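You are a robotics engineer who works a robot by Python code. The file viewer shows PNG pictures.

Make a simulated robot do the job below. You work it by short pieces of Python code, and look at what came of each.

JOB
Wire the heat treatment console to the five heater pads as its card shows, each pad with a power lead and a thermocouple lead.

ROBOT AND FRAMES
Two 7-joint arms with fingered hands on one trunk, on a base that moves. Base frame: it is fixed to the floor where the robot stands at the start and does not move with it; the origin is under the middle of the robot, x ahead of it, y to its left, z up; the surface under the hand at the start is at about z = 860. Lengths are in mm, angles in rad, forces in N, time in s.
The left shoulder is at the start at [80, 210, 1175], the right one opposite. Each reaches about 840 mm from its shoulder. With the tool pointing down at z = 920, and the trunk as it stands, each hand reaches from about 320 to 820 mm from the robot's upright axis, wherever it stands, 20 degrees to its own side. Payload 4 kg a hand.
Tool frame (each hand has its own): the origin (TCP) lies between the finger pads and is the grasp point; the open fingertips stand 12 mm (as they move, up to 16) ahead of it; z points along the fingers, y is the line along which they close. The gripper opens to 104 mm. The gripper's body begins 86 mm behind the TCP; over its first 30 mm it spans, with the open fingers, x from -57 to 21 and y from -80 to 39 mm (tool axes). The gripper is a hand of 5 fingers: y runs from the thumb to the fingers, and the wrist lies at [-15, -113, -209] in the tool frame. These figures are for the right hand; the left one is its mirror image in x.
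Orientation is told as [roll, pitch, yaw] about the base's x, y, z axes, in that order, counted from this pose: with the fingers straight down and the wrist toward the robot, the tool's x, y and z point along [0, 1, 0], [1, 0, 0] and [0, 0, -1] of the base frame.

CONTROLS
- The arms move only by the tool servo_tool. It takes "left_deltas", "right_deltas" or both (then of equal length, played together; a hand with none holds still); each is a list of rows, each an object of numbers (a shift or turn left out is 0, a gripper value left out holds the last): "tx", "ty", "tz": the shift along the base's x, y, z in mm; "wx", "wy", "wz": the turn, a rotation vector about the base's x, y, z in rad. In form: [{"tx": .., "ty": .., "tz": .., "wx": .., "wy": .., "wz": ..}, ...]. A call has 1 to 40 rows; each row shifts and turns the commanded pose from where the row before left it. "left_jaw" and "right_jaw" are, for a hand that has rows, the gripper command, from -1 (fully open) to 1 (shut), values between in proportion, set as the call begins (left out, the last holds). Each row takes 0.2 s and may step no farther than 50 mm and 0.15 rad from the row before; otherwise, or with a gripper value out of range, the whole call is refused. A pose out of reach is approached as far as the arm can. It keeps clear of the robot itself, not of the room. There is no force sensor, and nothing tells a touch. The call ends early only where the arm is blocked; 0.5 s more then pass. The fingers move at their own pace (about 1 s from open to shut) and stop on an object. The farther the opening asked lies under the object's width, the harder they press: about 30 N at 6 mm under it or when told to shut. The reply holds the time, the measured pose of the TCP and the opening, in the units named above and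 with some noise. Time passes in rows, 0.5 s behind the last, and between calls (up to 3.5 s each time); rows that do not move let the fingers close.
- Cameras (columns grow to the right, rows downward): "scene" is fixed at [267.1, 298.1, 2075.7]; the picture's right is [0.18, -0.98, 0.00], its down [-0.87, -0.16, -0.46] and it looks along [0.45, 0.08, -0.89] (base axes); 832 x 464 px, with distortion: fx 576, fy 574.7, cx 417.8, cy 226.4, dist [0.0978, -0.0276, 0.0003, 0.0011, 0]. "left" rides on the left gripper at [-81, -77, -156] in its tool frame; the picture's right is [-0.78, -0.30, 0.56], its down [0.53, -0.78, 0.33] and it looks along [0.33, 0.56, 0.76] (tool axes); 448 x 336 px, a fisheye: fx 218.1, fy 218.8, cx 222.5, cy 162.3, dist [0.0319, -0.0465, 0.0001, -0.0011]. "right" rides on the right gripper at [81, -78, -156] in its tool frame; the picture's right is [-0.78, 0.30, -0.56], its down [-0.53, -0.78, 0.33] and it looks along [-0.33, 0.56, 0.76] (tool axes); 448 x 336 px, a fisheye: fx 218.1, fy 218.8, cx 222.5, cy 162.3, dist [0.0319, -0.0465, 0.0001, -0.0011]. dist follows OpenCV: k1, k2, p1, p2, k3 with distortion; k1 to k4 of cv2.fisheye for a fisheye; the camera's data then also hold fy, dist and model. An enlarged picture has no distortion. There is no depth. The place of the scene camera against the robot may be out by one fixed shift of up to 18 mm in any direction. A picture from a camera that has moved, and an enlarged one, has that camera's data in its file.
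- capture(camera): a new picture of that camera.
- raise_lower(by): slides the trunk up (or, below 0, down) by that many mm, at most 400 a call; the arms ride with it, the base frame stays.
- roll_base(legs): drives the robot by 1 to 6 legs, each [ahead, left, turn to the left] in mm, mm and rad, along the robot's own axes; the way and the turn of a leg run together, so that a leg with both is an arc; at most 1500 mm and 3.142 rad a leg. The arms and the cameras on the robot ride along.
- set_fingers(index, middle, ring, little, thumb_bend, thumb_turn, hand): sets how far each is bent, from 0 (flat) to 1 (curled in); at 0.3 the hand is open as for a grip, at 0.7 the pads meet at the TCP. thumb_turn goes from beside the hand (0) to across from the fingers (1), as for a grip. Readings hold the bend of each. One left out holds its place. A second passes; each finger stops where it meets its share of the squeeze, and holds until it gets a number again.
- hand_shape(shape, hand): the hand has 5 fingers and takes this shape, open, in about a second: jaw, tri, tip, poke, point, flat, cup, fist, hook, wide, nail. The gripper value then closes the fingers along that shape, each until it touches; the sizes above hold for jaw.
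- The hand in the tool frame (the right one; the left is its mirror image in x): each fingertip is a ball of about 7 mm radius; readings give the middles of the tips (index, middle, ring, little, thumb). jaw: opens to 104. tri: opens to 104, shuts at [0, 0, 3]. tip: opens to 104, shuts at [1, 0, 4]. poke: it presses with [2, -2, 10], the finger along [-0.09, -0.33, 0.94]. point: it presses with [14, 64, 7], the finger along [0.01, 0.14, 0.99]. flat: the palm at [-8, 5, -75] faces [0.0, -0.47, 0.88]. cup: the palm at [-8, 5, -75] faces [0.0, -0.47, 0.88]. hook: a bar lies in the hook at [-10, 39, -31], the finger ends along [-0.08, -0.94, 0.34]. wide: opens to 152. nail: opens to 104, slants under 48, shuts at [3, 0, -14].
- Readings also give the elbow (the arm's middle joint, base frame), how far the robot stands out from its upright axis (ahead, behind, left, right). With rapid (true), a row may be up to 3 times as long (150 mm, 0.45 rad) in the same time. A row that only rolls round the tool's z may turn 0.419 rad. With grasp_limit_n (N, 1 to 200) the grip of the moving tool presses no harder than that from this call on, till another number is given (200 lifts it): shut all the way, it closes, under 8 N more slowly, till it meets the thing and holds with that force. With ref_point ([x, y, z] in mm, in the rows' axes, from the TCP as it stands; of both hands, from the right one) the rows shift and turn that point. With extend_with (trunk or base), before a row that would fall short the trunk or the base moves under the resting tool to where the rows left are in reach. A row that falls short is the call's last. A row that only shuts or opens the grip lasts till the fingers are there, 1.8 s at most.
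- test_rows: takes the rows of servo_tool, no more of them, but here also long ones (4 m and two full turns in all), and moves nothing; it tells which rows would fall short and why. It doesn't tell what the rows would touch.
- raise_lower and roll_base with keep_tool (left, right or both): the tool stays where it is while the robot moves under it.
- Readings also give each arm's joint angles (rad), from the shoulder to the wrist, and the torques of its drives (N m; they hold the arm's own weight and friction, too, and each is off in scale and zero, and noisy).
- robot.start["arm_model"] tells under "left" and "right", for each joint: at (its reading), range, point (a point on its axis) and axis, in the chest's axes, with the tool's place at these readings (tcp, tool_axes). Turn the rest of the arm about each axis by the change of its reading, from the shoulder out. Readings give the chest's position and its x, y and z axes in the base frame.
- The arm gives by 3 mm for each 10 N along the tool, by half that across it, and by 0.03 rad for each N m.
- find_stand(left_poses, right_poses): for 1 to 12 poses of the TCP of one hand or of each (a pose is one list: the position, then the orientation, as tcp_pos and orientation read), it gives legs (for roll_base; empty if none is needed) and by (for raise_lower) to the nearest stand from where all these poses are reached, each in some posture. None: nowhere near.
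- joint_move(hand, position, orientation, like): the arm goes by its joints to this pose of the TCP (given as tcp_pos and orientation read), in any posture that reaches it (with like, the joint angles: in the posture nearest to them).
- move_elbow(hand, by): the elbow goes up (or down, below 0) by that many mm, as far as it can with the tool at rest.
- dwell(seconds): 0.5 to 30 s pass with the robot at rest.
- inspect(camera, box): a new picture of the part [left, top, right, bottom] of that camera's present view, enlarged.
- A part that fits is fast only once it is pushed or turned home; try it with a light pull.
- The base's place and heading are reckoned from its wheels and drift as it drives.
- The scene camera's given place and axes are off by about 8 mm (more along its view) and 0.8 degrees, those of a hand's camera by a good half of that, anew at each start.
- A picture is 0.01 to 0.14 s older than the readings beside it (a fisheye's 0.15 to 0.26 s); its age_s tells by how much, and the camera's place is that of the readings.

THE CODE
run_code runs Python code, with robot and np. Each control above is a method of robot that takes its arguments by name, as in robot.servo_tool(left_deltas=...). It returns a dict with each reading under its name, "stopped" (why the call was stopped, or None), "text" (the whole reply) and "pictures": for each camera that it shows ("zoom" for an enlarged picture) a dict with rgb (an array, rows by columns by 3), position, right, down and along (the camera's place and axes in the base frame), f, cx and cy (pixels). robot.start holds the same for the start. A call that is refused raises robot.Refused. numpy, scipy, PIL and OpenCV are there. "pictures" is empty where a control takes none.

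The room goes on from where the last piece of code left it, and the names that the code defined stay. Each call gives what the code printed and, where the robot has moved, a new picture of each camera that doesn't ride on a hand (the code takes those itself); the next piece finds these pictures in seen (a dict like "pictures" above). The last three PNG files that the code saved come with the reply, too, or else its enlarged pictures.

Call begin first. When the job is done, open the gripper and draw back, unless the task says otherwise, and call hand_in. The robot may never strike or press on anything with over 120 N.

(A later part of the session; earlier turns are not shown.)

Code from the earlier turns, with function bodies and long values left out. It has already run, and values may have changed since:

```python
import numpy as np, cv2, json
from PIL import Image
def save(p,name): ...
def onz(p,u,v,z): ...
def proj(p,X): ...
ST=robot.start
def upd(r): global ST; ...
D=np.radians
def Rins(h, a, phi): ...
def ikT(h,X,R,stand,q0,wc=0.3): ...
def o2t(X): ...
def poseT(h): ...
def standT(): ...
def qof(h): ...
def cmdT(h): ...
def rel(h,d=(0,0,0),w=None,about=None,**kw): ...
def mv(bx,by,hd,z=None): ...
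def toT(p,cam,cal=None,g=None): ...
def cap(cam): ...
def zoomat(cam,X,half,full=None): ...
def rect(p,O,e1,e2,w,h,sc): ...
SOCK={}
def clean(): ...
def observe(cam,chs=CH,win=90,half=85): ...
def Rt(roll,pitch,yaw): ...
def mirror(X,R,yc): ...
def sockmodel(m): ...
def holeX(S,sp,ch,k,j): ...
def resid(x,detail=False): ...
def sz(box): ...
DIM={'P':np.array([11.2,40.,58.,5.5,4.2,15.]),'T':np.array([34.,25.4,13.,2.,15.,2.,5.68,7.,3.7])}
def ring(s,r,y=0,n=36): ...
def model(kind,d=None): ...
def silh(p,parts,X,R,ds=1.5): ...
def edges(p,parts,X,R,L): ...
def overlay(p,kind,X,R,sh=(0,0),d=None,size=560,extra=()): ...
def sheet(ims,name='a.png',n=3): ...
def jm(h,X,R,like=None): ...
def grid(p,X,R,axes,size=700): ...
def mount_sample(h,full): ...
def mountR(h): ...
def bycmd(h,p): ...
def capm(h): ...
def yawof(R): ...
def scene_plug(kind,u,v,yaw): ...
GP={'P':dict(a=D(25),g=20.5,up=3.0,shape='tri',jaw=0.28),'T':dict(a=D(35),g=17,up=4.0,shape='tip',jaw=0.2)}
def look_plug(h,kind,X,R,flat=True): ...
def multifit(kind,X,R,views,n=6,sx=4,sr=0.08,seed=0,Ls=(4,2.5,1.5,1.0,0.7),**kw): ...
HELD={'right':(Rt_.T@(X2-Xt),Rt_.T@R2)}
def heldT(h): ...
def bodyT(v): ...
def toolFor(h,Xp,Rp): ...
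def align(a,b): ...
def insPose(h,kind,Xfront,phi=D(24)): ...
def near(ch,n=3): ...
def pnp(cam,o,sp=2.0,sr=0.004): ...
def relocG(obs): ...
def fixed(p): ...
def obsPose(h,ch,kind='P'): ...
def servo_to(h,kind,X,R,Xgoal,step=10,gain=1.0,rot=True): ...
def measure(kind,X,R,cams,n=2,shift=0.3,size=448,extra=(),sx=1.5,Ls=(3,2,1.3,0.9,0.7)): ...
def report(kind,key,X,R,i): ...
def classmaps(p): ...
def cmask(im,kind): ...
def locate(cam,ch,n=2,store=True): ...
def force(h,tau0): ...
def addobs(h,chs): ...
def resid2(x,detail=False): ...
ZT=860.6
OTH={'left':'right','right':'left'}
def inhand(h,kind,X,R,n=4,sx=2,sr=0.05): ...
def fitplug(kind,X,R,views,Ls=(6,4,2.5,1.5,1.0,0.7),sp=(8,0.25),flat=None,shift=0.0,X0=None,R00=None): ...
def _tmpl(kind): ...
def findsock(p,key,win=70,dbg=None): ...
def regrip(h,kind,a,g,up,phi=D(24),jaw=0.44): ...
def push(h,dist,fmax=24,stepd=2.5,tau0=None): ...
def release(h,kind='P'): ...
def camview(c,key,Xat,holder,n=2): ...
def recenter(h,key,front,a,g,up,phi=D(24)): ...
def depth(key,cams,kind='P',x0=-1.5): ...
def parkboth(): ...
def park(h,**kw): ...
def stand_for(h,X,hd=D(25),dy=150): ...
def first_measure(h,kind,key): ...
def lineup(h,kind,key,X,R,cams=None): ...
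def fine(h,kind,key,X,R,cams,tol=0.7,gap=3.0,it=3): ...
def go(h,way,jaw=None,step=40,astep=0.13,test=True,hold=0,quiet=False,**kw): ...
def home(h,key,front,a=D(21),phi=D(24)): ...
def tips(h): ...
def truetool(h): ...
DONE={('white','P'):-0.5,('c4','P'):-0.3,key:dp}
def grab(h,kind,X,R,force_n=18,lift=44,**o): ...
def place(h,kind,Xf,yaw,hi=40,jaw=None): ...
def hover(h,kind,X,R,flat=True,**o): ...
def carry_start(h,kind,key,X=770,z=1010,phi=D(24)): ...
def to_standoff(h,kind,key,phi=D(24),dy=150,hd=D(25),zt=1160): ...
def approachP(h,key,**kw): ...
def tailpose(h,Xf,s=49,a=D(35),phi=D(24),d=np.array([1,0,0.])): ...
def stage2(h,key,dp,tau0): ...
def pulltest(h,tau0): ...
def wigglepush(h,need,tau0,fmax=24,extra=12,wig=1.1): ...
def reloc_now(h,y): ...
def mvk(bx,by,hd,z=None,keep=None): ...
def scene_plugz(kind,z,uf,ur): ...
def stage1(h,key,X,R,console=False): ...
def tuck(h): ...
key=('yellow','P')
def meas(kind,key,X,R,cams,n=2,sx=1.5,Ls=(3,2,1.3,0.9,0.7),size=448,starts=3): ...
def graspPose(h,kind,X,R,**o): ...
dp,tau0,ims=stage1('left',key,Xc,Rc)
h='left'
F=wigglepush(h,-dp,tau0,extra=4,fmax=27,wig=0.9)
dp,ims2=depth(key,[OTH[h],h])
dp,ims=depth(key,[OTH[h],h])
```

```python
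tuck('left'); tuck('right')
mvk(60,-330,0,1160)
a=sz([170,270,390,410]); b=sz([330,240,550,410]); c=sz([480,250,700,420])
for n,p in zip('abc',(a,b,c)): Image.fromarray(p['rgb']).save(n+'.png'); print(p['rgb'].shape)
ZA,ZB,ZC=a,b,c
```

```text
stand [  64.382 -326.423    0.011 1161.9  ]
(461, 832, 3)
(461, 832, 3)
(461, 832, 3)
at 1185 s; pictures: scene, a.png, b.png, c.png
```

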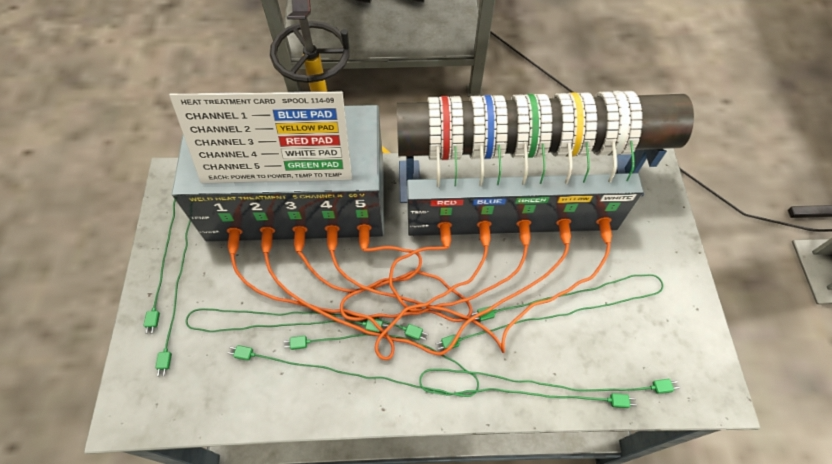

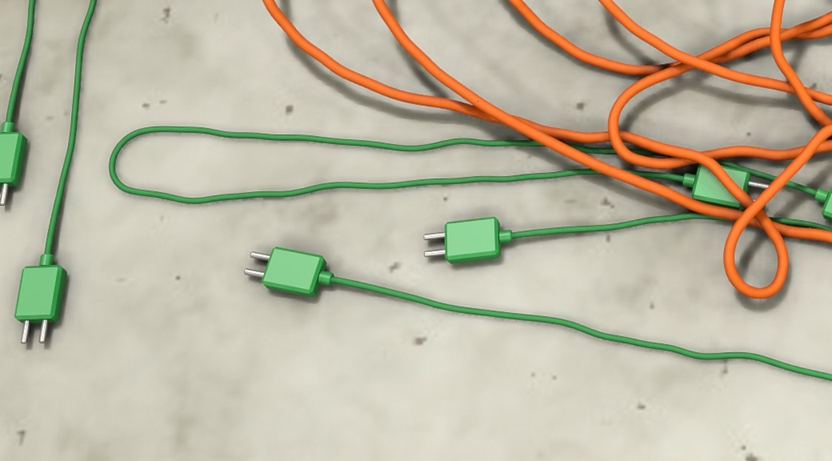

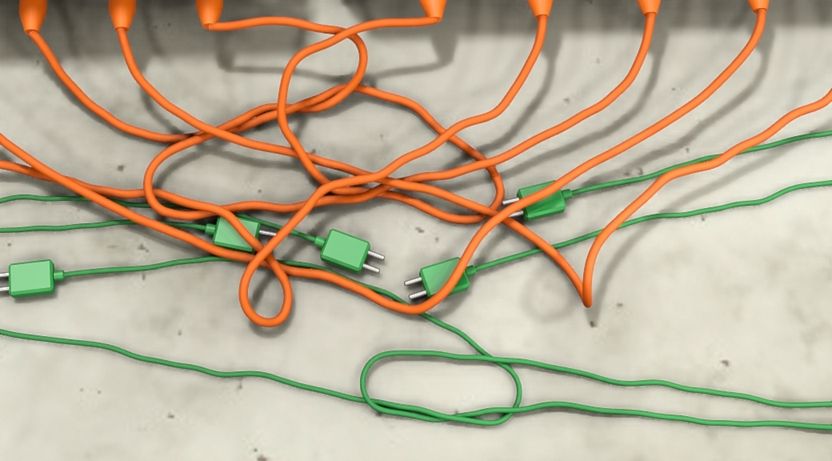

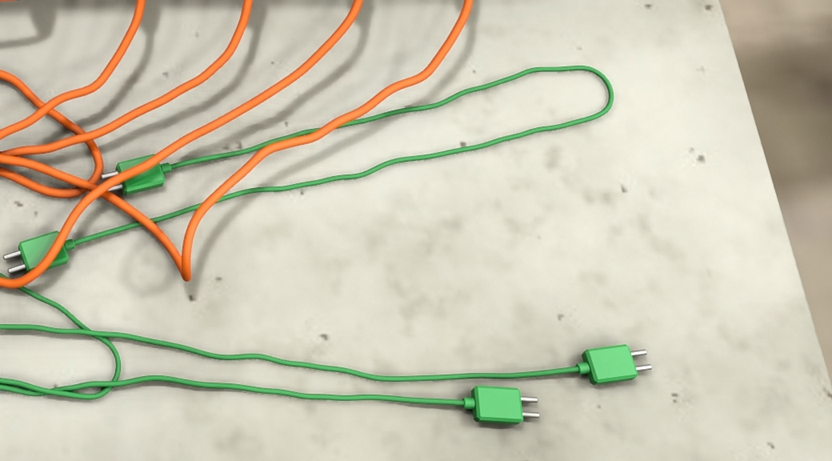

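```python
a=sz([410,355,500,405]); b=sz([345,300,435,350]); c=sz([430,300,520,360])
for n,p in zip('abc',(a,b,c)): Image.fromarray(p['rgb']).save(n+'.png')
```

```text
at 1185 s; pictures: a.png, b.png, c.png
```

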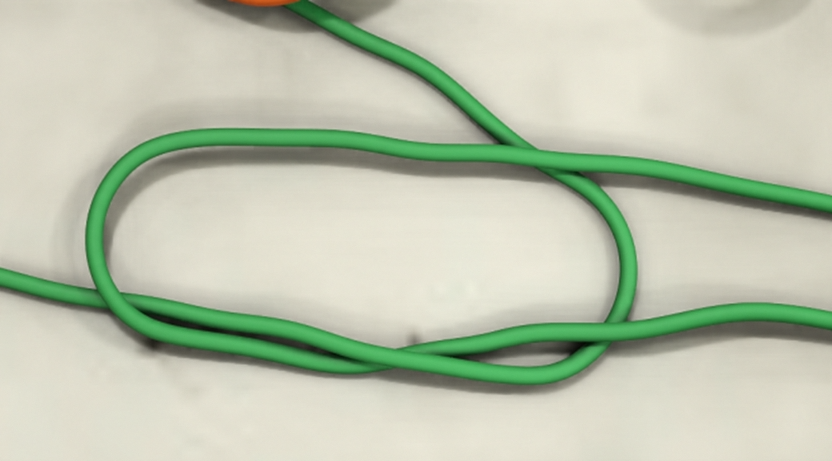

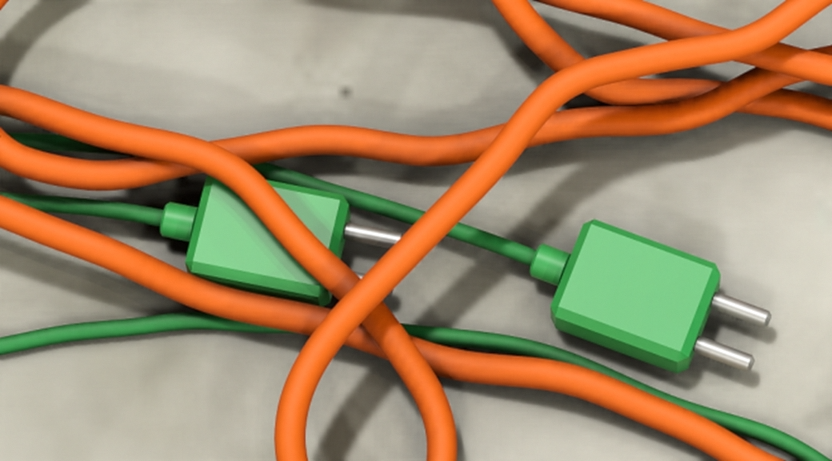

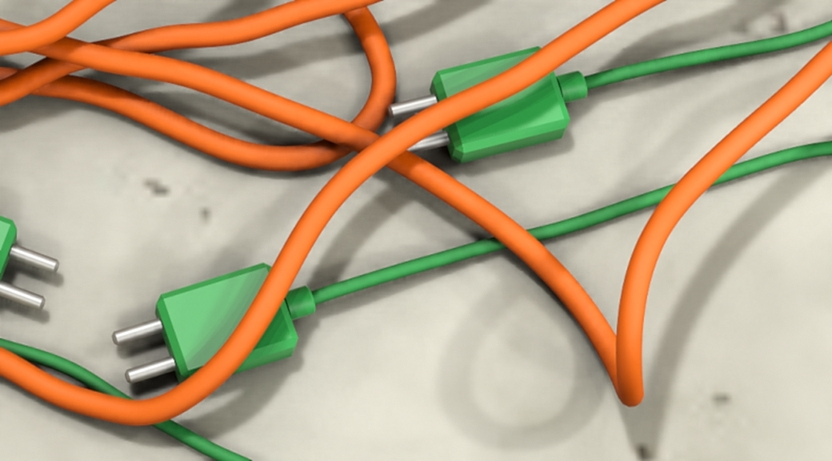

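```python
for nm,(u,v) in dict(apex=(610,95),B1=(400,110),B2=(480,89),B3=(540,70),A1=(400,160),A2=(480,145),A3=(300,184),Bplug=(140,175),Aplug=(45,250),G5a=(610,364),G5b=(498,405),wh=(186,275)).items(): print(nm,onz(ZC,u,v,ZT+2).round(0))
for nm,(u,v) in dict(G2b=(722,185),G4a=(293,271),G4b=(472,240),G1b=(42,292),U=(112,170)).items(): print(nm,onz(ZA,u,v,ZT+8).round(0))
print(onz(ZB,345,251,ZT+8))
print(ST['left_shape'],ST['right_shape'],ST['left_gripper_width'],ST['right_gripper_width'])
mvk(130,-150,0,1160)
go('right',[([760,-260,1000],Rt(0,-0.6,0.3))],hold=2)
reloc_now('right',-120); print(standT()); save(cap('right'),'a.png') if False else Image.fromarray(cv2.resize(cap('right')['rgb'],None,fx=2,fy=2)).save('a.png')
```

```text
apex [ 792. -325.  863.]
B1 [ 785. -149.  863.]
B2 [ 801. -218.  863.]
B3 [ 816. -271.  863.]
A1 [ 742. -142.  863.]
A2 [ 753. -209.  863.]
A3 [725. -58. 863.]
Bplug [736.  69. 863.]
Aplug [678. 149. 863.]
G5a [ 575. -274.  863.]
G5b [ 548. -183.  863.]
wh [654.  40. 863.]
G2b [716. 311. 869.]
G4a [668. 584. 869.]
G4b [685. 471. 869.]
G1b [660. 740. 869.]
U [739. 708. 869.]
[698.646 227.194 868.6  ]
tip tri 33.6 36.0
stand [ 126.674 -153.328    0.002 1161.6  ]
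reloc [-0.006 -0.217  0.937] [8] cost 0.1
(np.float64(126.72383529389158), np.float64(-154.2884830100409), np.float64(0.00884463738279534), 1161.6)
at 1192 s; pictures: scene, a.png
```

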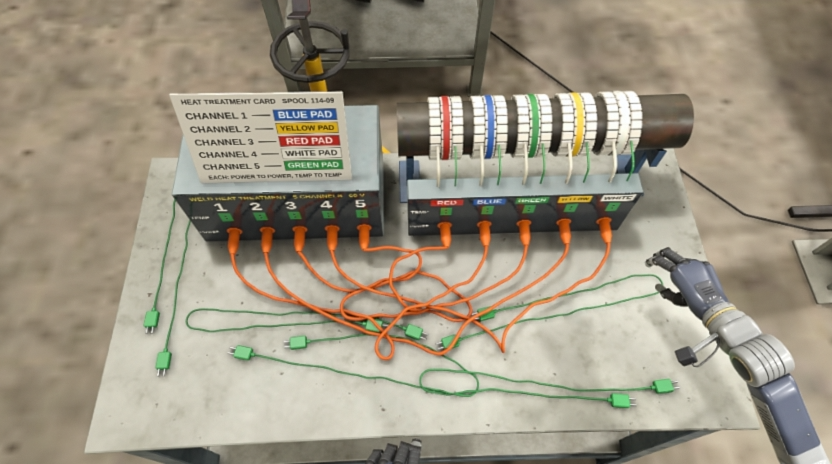

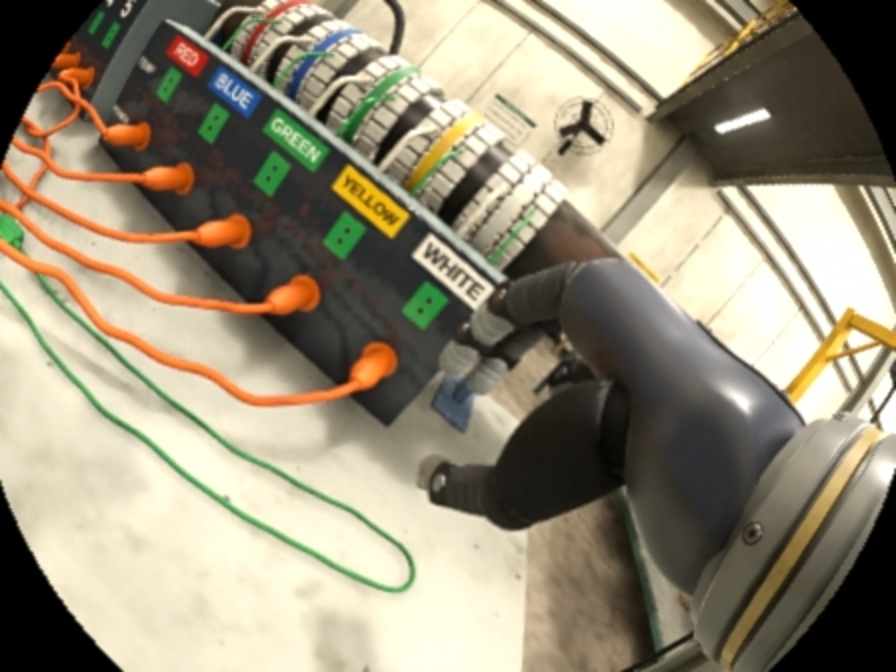

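```python
h='right'
upd(robot.hand_shape(shape='tip',hand=h))
Rp=Rt(0,0,D(9))
go(h,[([750,-190,ZT+50],Rp)],jaw=0.62,hold=2,grasp_limit_n=8)
print(tips(h))
f=capm(h); z=bycmd(h,zoomat(h,[750,-190,ZT+10],60,f))
im=z['rgb'].copy()
for dx in range(-20,21,5):
    u,v=proj(z,np.array([750+dx,-190,ZT+2.]))[0]; cv2.circle(im,(int(u),int(v)),2,(255,0,0) if dx else (0,0,255),-1)
Image.fromarray(im).save('a.png')
```

```text
[[0.7, 14.4, 3.6], [-7.8, -3.9, -48.2], [-0.2, -16.9, 3.2]]
at 1194 s; pictures: scene, a.png
```

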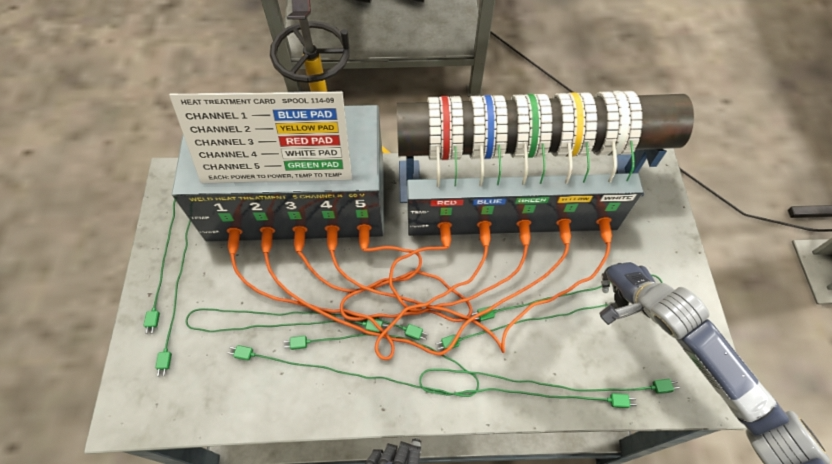

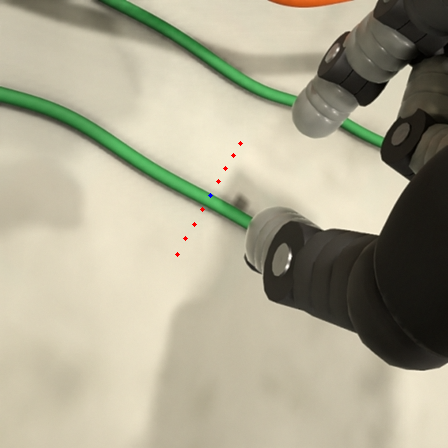

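```python
def touchdown(h,X,R,z0,z1,fth=2.5,dz=1.0):
    go(h,[([X[0],X[1],z0],R)],step=10,hold=1); tau0=np.array(ST[h+'_joint torques']); z=z0; log=[]
    while z>z1:
        z-=dz; go(h,[([X[0],X[1],z],R)],step=2,test=False); F=force(h,tau0); log.append('%.1f:%.1f/%.1f'%(z-ZT,poseT(h)[0][2]-ZT,F[2]))
        if F[2]<-fth: break
    print('touch',' '.join(log)); return z,tau0
z,tau0=touchdown(h,[750,-190],Rp,ZT+17,ZT+6)
rel(h,jaw=1.0,hold=4,grasp_limit_n=8,test=False); print(tips(h),ST[h+'_gripper_width'],force(h,tau0))
i1=zoomat(h,[750,-190,ZT+10],45)['rgb']
rel(h,(0,0,14),step=4,hold=1,test=False); print(tips(h),ST[h+'_gripper_width'],force(h,tau0))
i2=zoomat(h,[750,-190,ZT+10],45)['rgb']; sheet([i1,i2])
```

```text
touch 16.0:15.0/-0.6 15.0:14.7/-0.3 14.0:13.4/-2.2 13.0:12.4/-1.0 12.0:10.8/-0.6 11.0:10.1/-0.9 10.0:11.7/-3.0
[[3.1, 2.1, 4.5], [-8.6, -4.1, -52.8], [1.0, -5.3, 2.7]] 0.0 [ 1.982  1.746 -4.509]
[[1.6, 1.7, 3.3], [-8.2, -2.3, -54.0], [-1.7, -5.2, 2.6]] 0.0 [ 0.787  0.938 -0.026]
at 1202 s; pictures: scene, a.png
```

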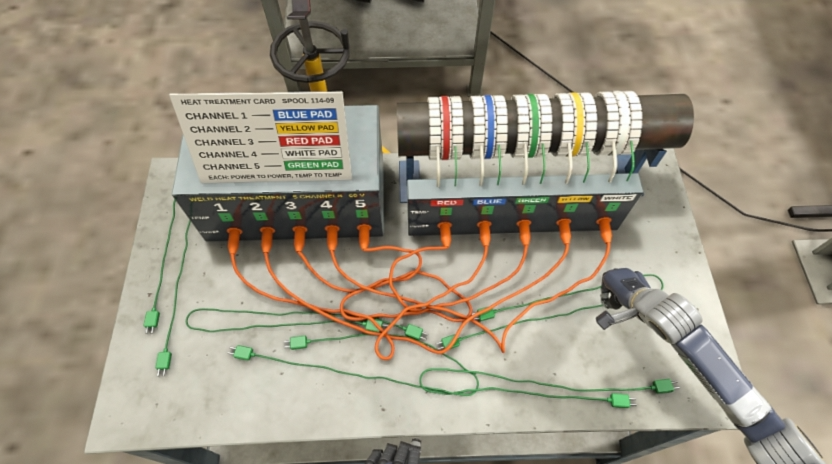

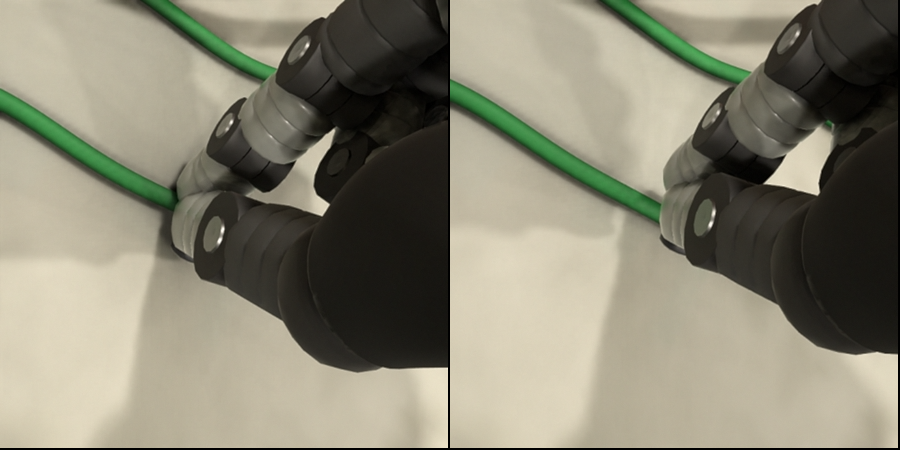

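```python
rel(h,jaw=0.62,hold=2,test=False)
go(h,[([750,-190,ZT+10.5],Rp)],step=3,test=False,hold=1)
rel(h,jaw=0.93,hold=4,grasp_limit_n=8,test=False); print(tips(h),ST[h+'_gripper_width'],force(h,tau0))
rel(h,(5,-40,0),step=5,test=False,hold=1); print(tips(h),force(h,tau0))
b=sz([430,270,680,370]); Image.fromarray(b['rgb']).save('a.png')
```

```text
[[0.9, 7.6, 4.5], [-8.6, -4.4, -46.3], [-0.2, -9.0, 3.2]] 2.4 [ 2.641  1.832 -4.054]
[[0.6, 8.8, 4.1], [-8.4, -2.7, -47.3], [-0.2, -10.2, 2.6]] [ 1.069 -0.142 -4.148]
at 1211 s; pictures: scene, a.png
```

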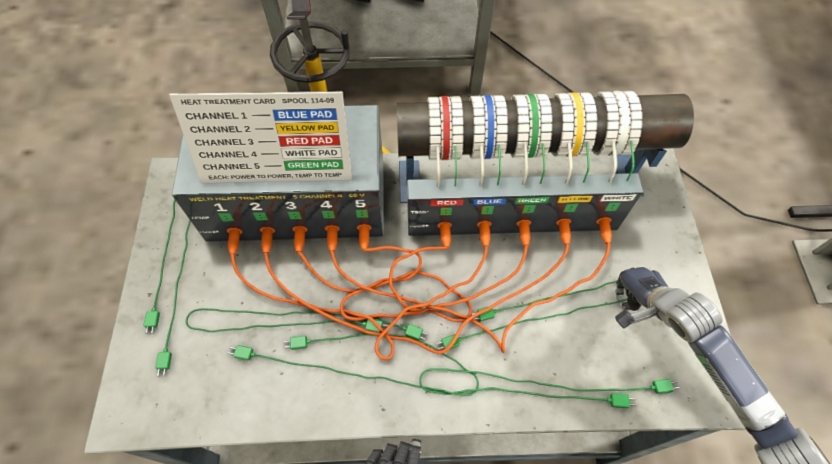

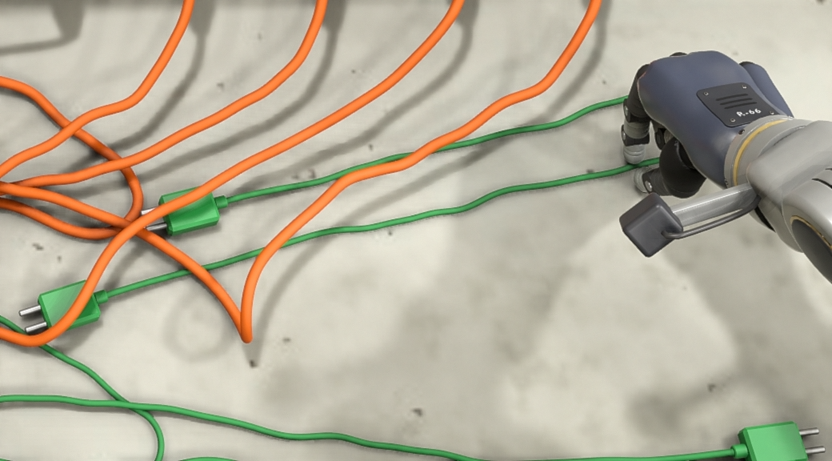

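```python
rel(h,jaw=1.0,hold=5,grasp_limit_n=4,test=False); print(tips(h),ST[h+'_gripper_width'],force(h,tau0))
i1=zoomat(h,[755,-230,ZT+10],45)['rgb']
rel(h,(5,-35,0),step=5,test=False,hold=1); print(tips(h),force(h,tau0))
b=sz([430,270,680,370]); sheet([b['rgb'],i1],n=1)
```

```text
[[2.5, 3.1, 3.9], [-9.2, -3.2, -55.4], [0.2, -5.4, 3.8]] 0.0 [ 2.546  1.431 -5.462]
[[2.1, 4.0, 3.8], [-9.2, -3.2, -55.4], [0.1, -3.9, 3.8]] [-0.914 -0.97  -5.042]
at 1215 s; pictures: scene, a.png
```

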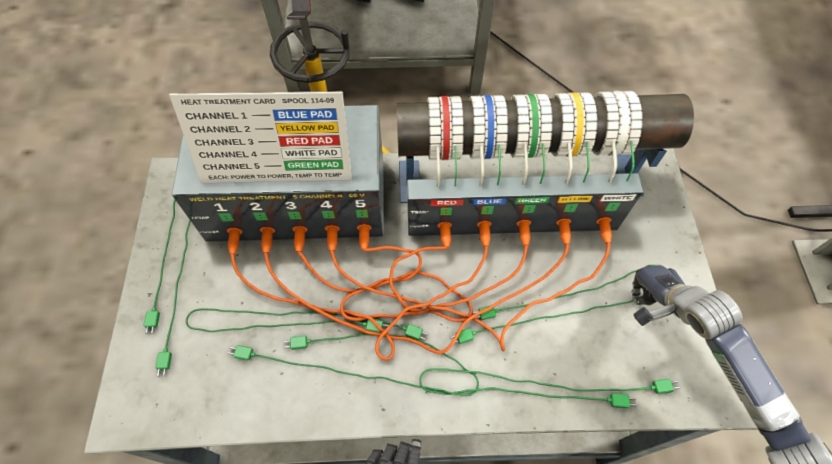

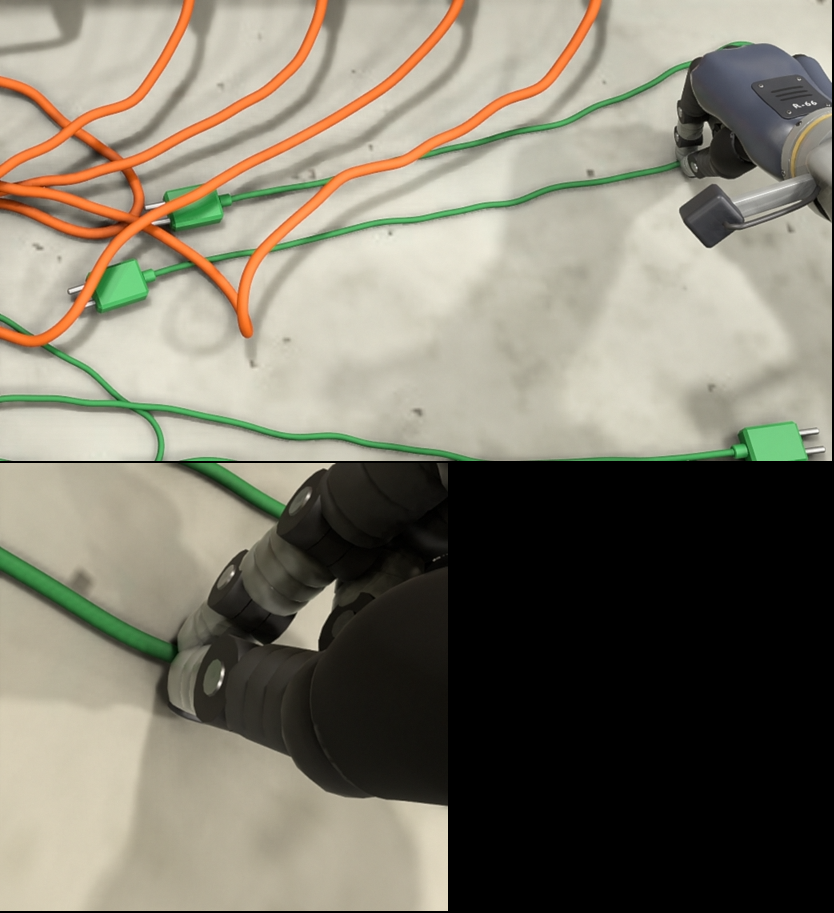

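```python
rel(h,(5,-60,0),step=8,test=False); print(force(h,tau0)); b0=sz([430,250,720,370])
rel(h,(0,-60,0),step=8,test=False,hold=1); print(force(h,tau0),cmdT(h)[0])
b=sz([430,250,720,370]); sheet([b0['rgb'],b['rgb']],n=1)
```

```text
[ 1.111 -0.57  -5.049]
[ 0.586 -0.649 -3.399] [ 765.  -385.   871.1]
at 1219 s; pictures: scene, a.png
```

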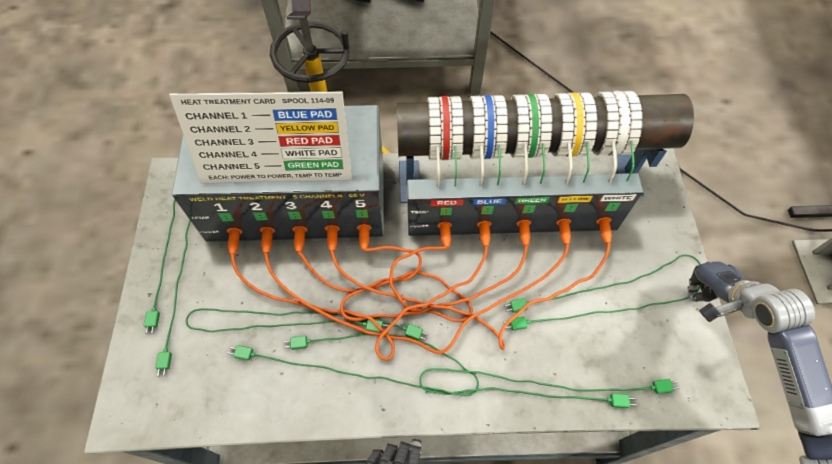

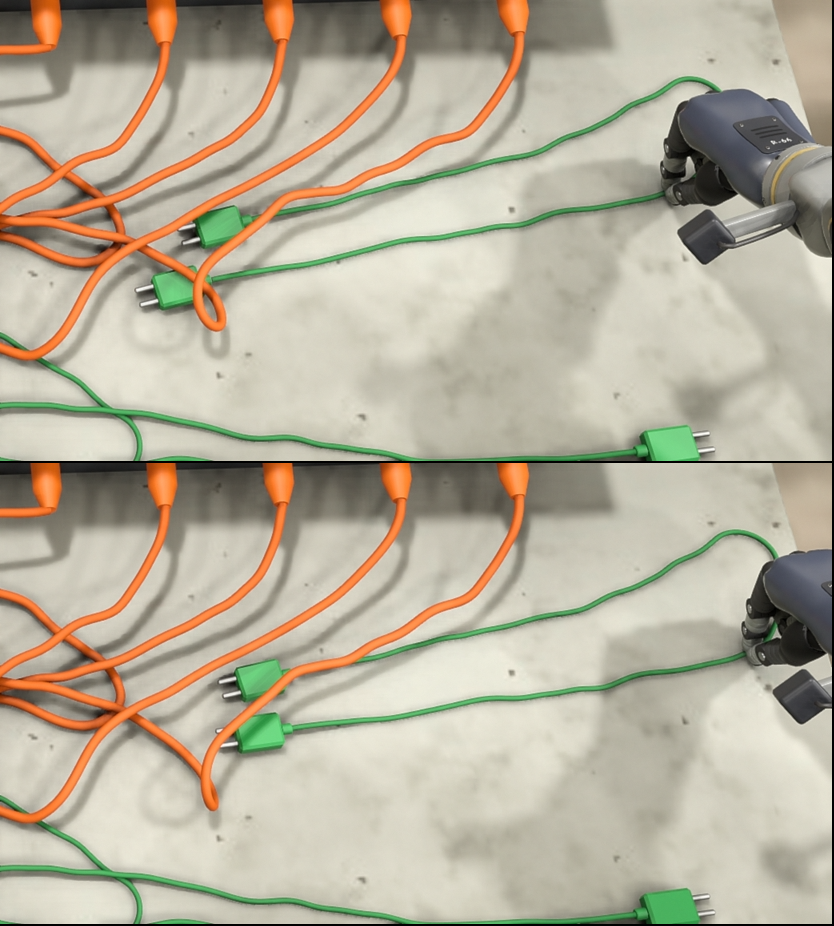

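```python
def strand(Xg,r=14,S=None):
    """nearest green strand point and direction to a guess, from a scene zoom"""
    z=zoomat('scene',[Xg[0],Xg[1],ZT+2],70,S); m=classmaps(z)['T']>0.6; vv,uu=np.nonzero(m)
    P=np.array([onz(z,u,v,ZT+2) for u,v in zip(uu[::7],vv[::7])])[:,:2]
    c=P[np.argmin(np.linalg.norm(P-np.array(Xg[:2]),axis=1))]; Q=P[np.linalg.norm(P-c,axis=1)<r]; c=Q.mean(0); d=np.linalg.svd(Q-c)[2][0]
    if d[1]<0: d=-d
    return c,np.arctan2(d[1],d[0])
def cup(h):
    rel(h,jaw=0.62,hold=2,test=False); rel(h,(0,0,60),step=20,test=False)
def cdown(h,c,ang,hi=60):
    if ST[h+'_shape']!='tip': upd(robot.hand_shape(shape='tip',hand=h))
    Rp=Rt(0,0,ang-np.pi/2); go(h,[([c[0],c[1],ZT+hi],Rp)],jaw=0.62,grasp_limit_n=4)
    z,tau0=touchdown(h,c,Rp,ZT+15,ZT+8,fth=2.5,dz=1.2)
    rel(h,jaw=1.0,hold=5,grasp_limit_n=4,test=False); print('pinch',tips(h),force(h,tau0)); return tau0
def cslide(h,path,tau0,fmax=7):
    for p in path:
        X,R=cmdT(h); d=np.array(p,float)-X[:2]; n=int(np.ceil(np.linalg.norm(d)/40))
        for k in range(n):
            rel(h,(d[0]/n,d[1]/n,0),step=8,test=False); F=force(h,tau0)
            if np.hypot(F[0],F[1])>fmax: print('resists',F); return False
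    print('slid',F); return True
gA=onz(b,480,700-463,ZT+2); gB=onz(b,550,613-463,ZT+2); print(gA,gB)
cup(h); c,ang=strand(gA); print(c,np.degrees(ang))
tau0=cdown(h,c,ang); cslide(h,[c+[-30,-50],c+[-70,-100]],tau0); cup(h)
b=sz([430,240,740,410]); Image.fromarray(b['rgb']).save('a.png')
```

```text
[ 732.83  -167.551  862.6  ] [ 800.495 -233.643  862.6  ]
[ 728.292 -168.571] 91.79321005346901
touch 13.8:12.9/1.2 12.6:12.5/-1.5 11.4:10.9/-3.3
pinch [[0.0, 16.8, 3.4], [-7.9, -4.4, -48.0], [0.4, -18.1, 3.5]] [ 0.458  0.235 -2.395]
slid [-4.219 -1.934 -6.237]
at 1240 s; pictures: scene, a.png
```

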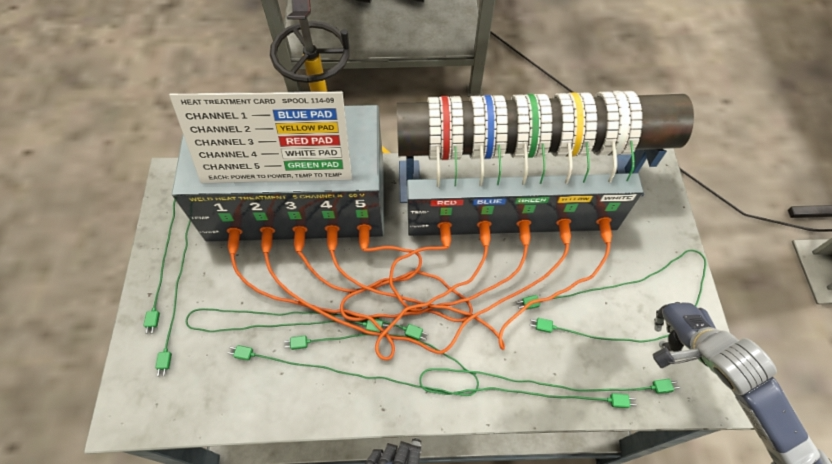

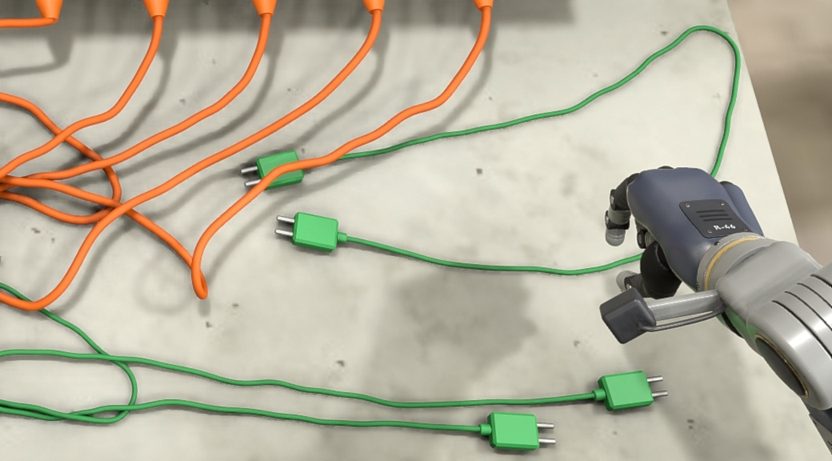

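```python
def cdown(h,c,ang,hi=60):
    if ST[h+'_shape']!='tip': upd(robot.hand_shape(shape='tip',hand=h))
    Rp=Rt(0,0,ang-np.pi/2); go(h,[([c[0],c[1],ZT+hi],Rp)],jaw=0.68,grasp_limit_n=8)
    z,tau0=touchdown(h,c,Rp,ZT+15,ZT+8,fth=2.5,dz=1.2)
    rel(h,jaw=1.0,hold=5,grasp_limit_n=8,test=False); print('pinch',tips(h),force(h,tau0)); return tau0
c,ang=strand(onz(b,545,113,ZT+2)); print(c,np.degrees(ang))
tau0=cdown(h,c,ang); cslide(h,[c+[-50,-45],c+[-62,-115]],tau0); cup(h); rel(h,(0,-60,60))
b=sz([430,240,740,410]); Image.fromarray(b['rgb']).save('a.png')
```

```text
[ 800.551 -259.399] 98.01943280968672
touch 13.8:12.8/-1.0 12.6:13.0/-1.5 11.4:12.6/-2.6
pinch [[2.1, 3.2, 4.1], [-8.7, -3.3, -52.8], [0.0, -4.9, 3.5]] [ 1.385  0.138 -3.317]
slid [-1.293 -0.073 -3.853]
at 1256 s; pictures: scene, a.png
```

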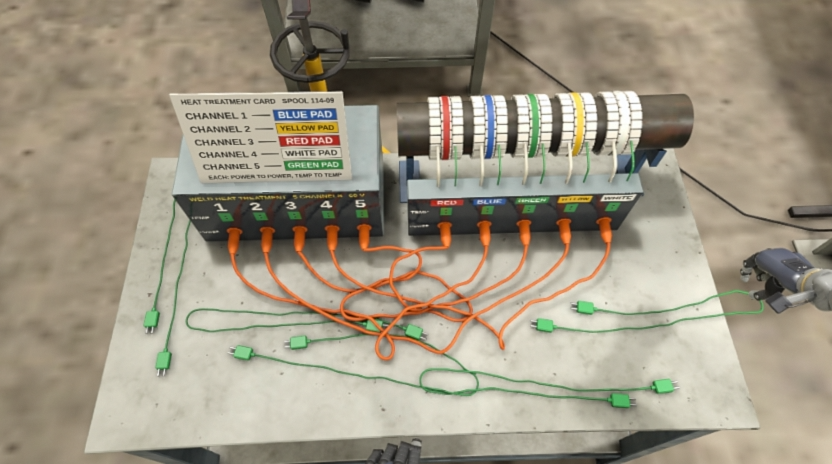

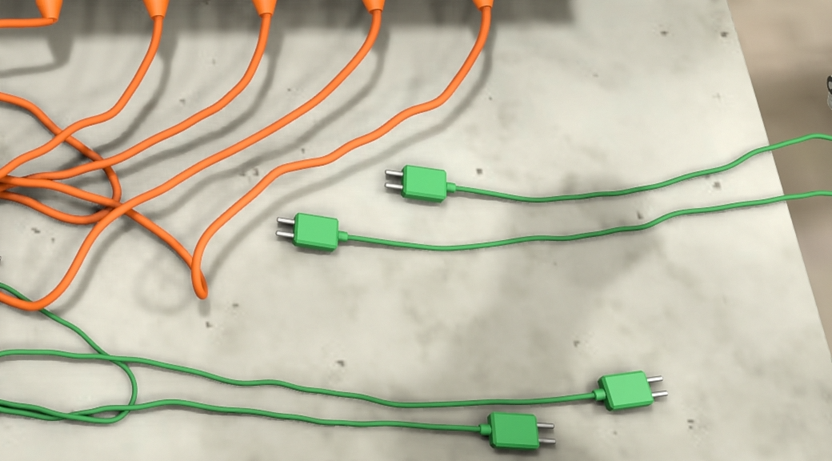

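```python
print(qof('right'),qof('left'))
print([j['range'] for j in robot.start['arm_model']['right']['joints']] if 'joints' in robot.start['arm_model']['right'] else robot.start['arm_model']['right'])
q0=qof('right'); q0l=qof('left'); S=SOCK['green','T']
for hd in (0,12,25):
  for dy in (-120,-50,20,90):
    for zt in (1160,):
        st=(160,S[1]+dy,D(hd),zt); out=[]
        for a in (35,45):
          for dx in (-17,-110):
            q,err,mg,el=ikT('right',S+[dx,0,0],Rins('right',D(a),D(90)),st,q0); out.append('%.1f/%.2f'%(np.max(np.abs(err)) if np.ndim(err) else err,np.min(mg)))
        Xo,Ro=obsPose('left','green'); q2,e2,m2,_=ikT('left',Xo,Ro,st,q0l)
        print(hd,dy,zt,out,q.round(2),'obs',np.round(e2,1),np.round(np.min(m2),2))
```

```text
[ 0.621  1.058 -0.613  1.421  0.661 -1.606  0.052] [ 1.676  0.661 -0.211  2.018  1.826 -1.817 -0.503]
{'at': [-0.56933, 1.09397, 0.11851, 1.29783, -0.39689, -1.77011, 0.27873], 'range': [[-1.8675, 1.8675], [-1.15192, 2.16421], [-2.56563, 2.56563], [0.03491, 2.56563], [-2.86234, 2.86234], [-2.00713, 2.00713], [-3.00197, 3.00197]], 'point': [[77.5, -212.1, 69.9], [77.6, -212.0, -0.1], [145.0, -168.8, -41.2], [293.5, -71.0, -154.7], [342.0, -53.6, -71.3], [470.8, 1.1, 77.1], [513.1, 1.2, 21.3]], 'axis': [[0.002, 0.0017, -1.0], [0.539, -0.8423, -0.0003], [0.7493, 0.4797, -0.4566], [0.4897, -0.8655, -0.1055], [0.6313, 0.2685, 0.7276], [0.2192, -0.9617, 0.1647], [0.6043, 0.0013, -0.7968]], 'slides': [False, False, False, False, False, False, False], 'tcp': [584.9, 16.4, -131.8], 'tool_axes': [[0.0, 1.0, 0.0016], [1.0, -0.0001, 0.0031], [0.0031, 0.0016, -1.0]]}
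0 -120 1160 ['0.0/0.42', '0.0/0.71', '0.0/0.59', '0.0/0.83'] [-0.99  1.15  1.19  1.19 -0.3  -1.15  2.17] obs 0.0 0.55
0 -50 1160 ['0.0/0.59', '0.0/0.59', '0.0/0.76', '0.0/0.69'] [-0.85  1.    1.03  1.32 -0.09 -1.32  2.17] obs 0.0 0.68
0 20 1160 ['0.0/0.66', '0.0/0.52', '0.0/0.78', '0.0/0.56'] [-0.6   0.85  0.78  1.39  0.15 -1.45  2.22] obs 0.0 0.82
0 90 1160 ['0.0/0.65', '0.0/0.50', '0.0/0.70', '0.0/0.49'] [-0.27  0.75  0.47  1.41  0.41 -1.52  2.27] obs 0.0 0.96
12 -120 1160 ['0.0/0.79', '0.0/0.59', '0.0/0.82', '0.0/0.76'] [-0.9   1.09  1.25  1.43 -0.27 -1.25  2.13] obs 0.0 0.33
12 -50 1160 ['0.0/0.67', '0.0/0.49', '0.0/0.74', '0.0/0.58'] [-0.71  0.89  1.04  1.54 -0.03 -1.43  2.18] obs 0.0 0.67
12 20 1160 ['0.0/0.60', '0.0/0.45', '0.0/0.63', '0.0/0.46'] [-0.38  0.71  0.73  1.59  0.25 -1.54  2.28] obs 0.0 0.84
12 90 1160 ['0.0/0.57', '0.0/0.44', '0.0/0.57', '0.0/0.42'] [ 0.04  0.62  0.37  1.59  0.52 -1.59  2.33] obs 0.0 0.99
25 -120 1160 ['0.0/0.63', '0.0/0.48', '0.0/0.75', '0.0/0.63'] [-0.74  0.98  1.25  1.65 -0.19 -1.38  2.13] obs 144.2 0.0
25 -50 1160 ['0.0/0.54', '0.0/0.41', '0.0/0.60', '0.0/0.46'] [-0.46  0.72  0.96  1.73  0.11 -1.54  2.26] obs 0.0 0.16
25 20 1160 ['0.0/0.50', '0.0/0.39', '0.0/0.51', '0.0/0.39'] [-0.    0.55  0.56  1.76  0.42 -1.61  2.37] obs 0.0 0.49
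25 90 1160 ['0.0/0.49', '0.0/0.39', '0.0/0.47', '0.0/0.37'] [ 0.49  0.51  0.18  1.74  0.66 -1.64  2.38] obs 0.0 0.64
at 1256 s; pictures: none, as the robot has not moved
```

```python
ZS=b
X,R,im0=scene_plugz('T',ZS,(402,181),(447,186))
mvk(130,-90,0,1160)
go('right',[([760,-200,1000],Rt(0,-0.6,0.3))],hold=2); reloc_now('right',-120)
X,R,im=hover('right','T',X,R); print(tips('right')); sheet([im0,im])
```

```text
scene plug [ 745.984 -129.74   867.088] 79.49191119130977 [(88, 156)]
stand [ 127.525  -90.654    0.006 1162.1  ]
reloc [-0.002  0.397  0.551] [6] cost 0.1
hover [ 2.033 -0.388  0.07 ] -0.0 [(66, 149)]
hover2 [-0.692 -0.477 -0.111] [(73, 149)] at [ 747.324 -130.604  867.048] [0.182 0.983 0.   ]
[[-0.6, 27.6, 4.1], [-7.6, -3.6, -47.6], [0.1, -29.6, 3.3]]
at 1264 s; pictures: scene, a.png
```

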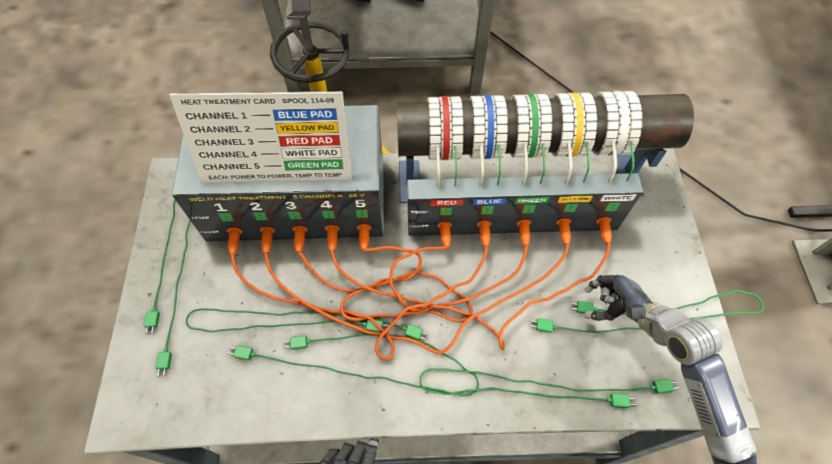

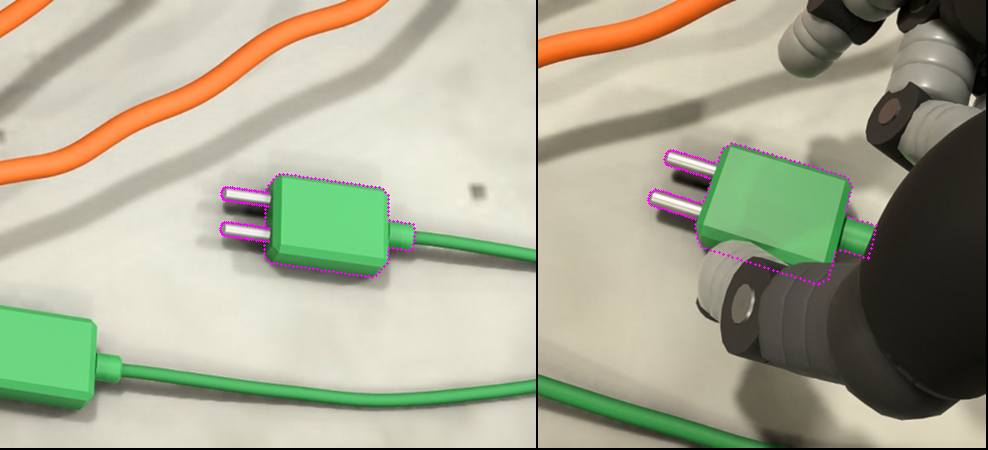

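```python
def grabT(h,X,R,force_n=14,lift=40,**o):
    Xg,Rg=graspPose(h,'T',X,R,**o); Xg=Xg+Rg@[0,1.0,0]
    z,tau0=touchdown(h,Xg,Rg,Xg[2]+4,Xg[2]-3,fth=2.0,dz=1.0)
    rel(h,(0,0,1.0),step=2,test=False); rel(h,jaw=1.0,hold=5,grasp_limit_n=8,test=False); print('w',ST[h+'_gripper_width'],tips(h),force(h,tau0))
    rel(h,(0,0,10),step=5,test=False); rel(h,hold=2,grasp_limit_n=force_n,test=False); rel(h,(0,0,lift),step=20,hold=2)
    print('tips',tips(h),force(h,tau0))
    im=inhand(h,'T',X+[0,0,lift+10],R,n=6,sr=0.1); print(HELD[h][1].round(3)); return im
im=grabT('right',X,R); z2=zoomat('scene',X+[0,0,50],60); sheet([im,z2['rgb']])
```

```text
touch 13.4:15.2/-2.0
w 20.8 [[0.2, 18.0, 4.4], [-7.2, -3.3, -57.4], [-0.2, -16.6, 3.0]] [ 1.164  1.091 -0.624]
tips [[0.6, 17.6, 3.8], [-8.9, -3.8, -58.1], [-1.3, -17.0, 2.4]] [ 4.897  1.874 -1.73 ]
in hand [ 7.9  1.7 18.8] dir [ 0.827 -0.015  0.562] tilt 34.2 moved [ 2.6 -0.3 -2.9] [(55, 148)] w 19.3
[[ 0.827 -0.013  0.562]
 [-0.015 -1.    -0.002]
 [ 0.562 -0.007 -0.827]]
at 1272 s; pictures: scene, a.png
```

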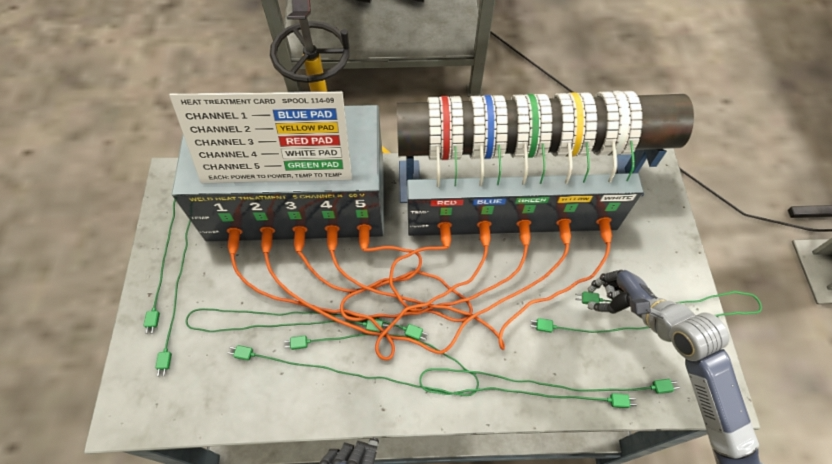

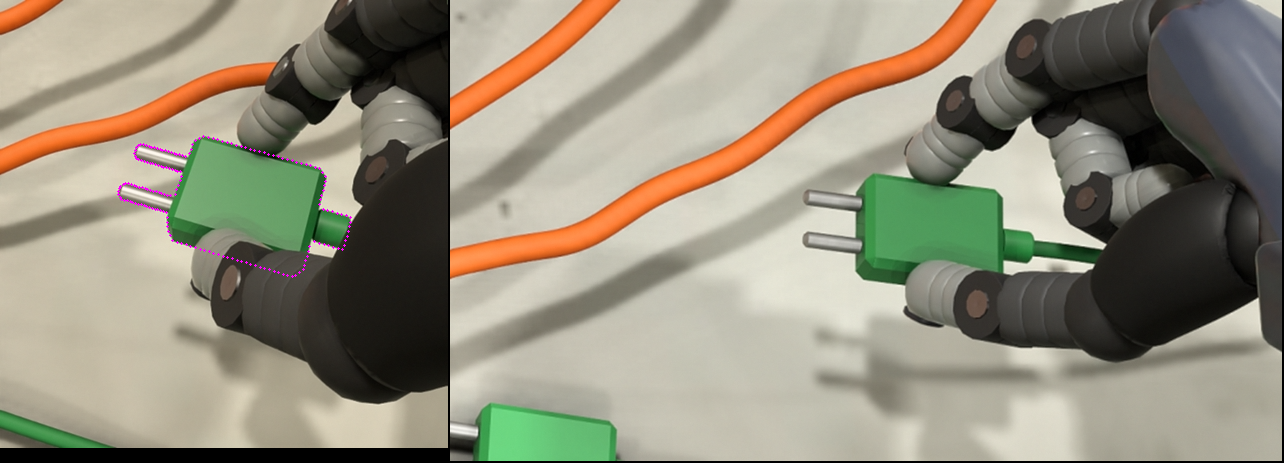

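```python
h='right'
rel(h,(0,0,-42),step=15); rel(h,(0,0,-8),step=3,test=False); rel(h,jaw=0.2,hold=3,test=False); rel(h,(0,0,27),step=10,hold=2)
X,R,im0,_=look_plug(h,'T',X,R)
def grabT(h,X,R,force_n=14,lift=40,**o):
    Xg,Rg=graspPose(h,'T',X,R,**o); Xg=Xg+Rg@[0,0.3,0]
    go(h,[(Xg+[0,0,9],Rg)],step=10); go(h,[(Xg+[0,0,4],Rg)],step=3,hold=1); tau0=np.array(ST[h+'_joint torques'])
    go(h,[(Xg,Rg)],step=2,hold=1,test=False); F=force(h,tau0); print('down',poseT(h)[0]-Xg,F)
    if F[2]<-2.5: rel(h,(0,0,min(2.5,(-F[2]-1)/3)),step=2,test=False)
    rel(h,jaw=1.0,hold=5,grasp_limit_n=8,test=False); print('w',ST[h+'_gripper_width'],tips(h),force(h,tau0))
    rel(h,(0,0,10),step=5,test=False); rel(h,hold=2,grasp_limit_n=force_n,test=False); rel(h,(0,0,lift),step=20,hold=2)
    print('tips',tips(h))
    im=inhand(h,'T',X+[0,0,lift+10],R,n=6,sr=0.1); tp=np.array(tips(h)); c=(tp[0]+tp[2])/2
    print('pinch centre in plug frame',(HELD[h][1].T@(c-HELD[h][0])).round(1),'roll',np.degrees(HELD[h][1][1,2]).round(1)); return im
im=grabT('right',X,R); z2=zoomat('scene',X+[0,0,50],60); sheet([im0,im,z2['rgb']],n=2)
```

```text
hand plug [ 749.597 -130.574  867.102] 80.28190628003432 [(81, 148)] moved [2.273 0.03  0.054]
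down [ 0.057 -0.797  0.601] [-3.39  -1.209  0.567]
w 18.9 [[0.8, 16.7, 3.5], [-7.6, -3.0, -54.1], [0.9, -18.6, 3.5]] [-1.103 -0.695  0.72 ]
tips [[0.1, 16.0, 4.9], [-8.2, -2.0, -58.2], [0.1, -19.2, 3.0]]
in hand [11.9 -0.5 14.9] dir [ 0.834 -0.009  0.552] tilt 33.5 moved [ 0.   1.3 -1.4] [(60, 148)] w 19.4
pinch centre in plug frame [-15.9   1.2   2.7] roll -0.6
at 1284 s; pictures: scene, a.png
```

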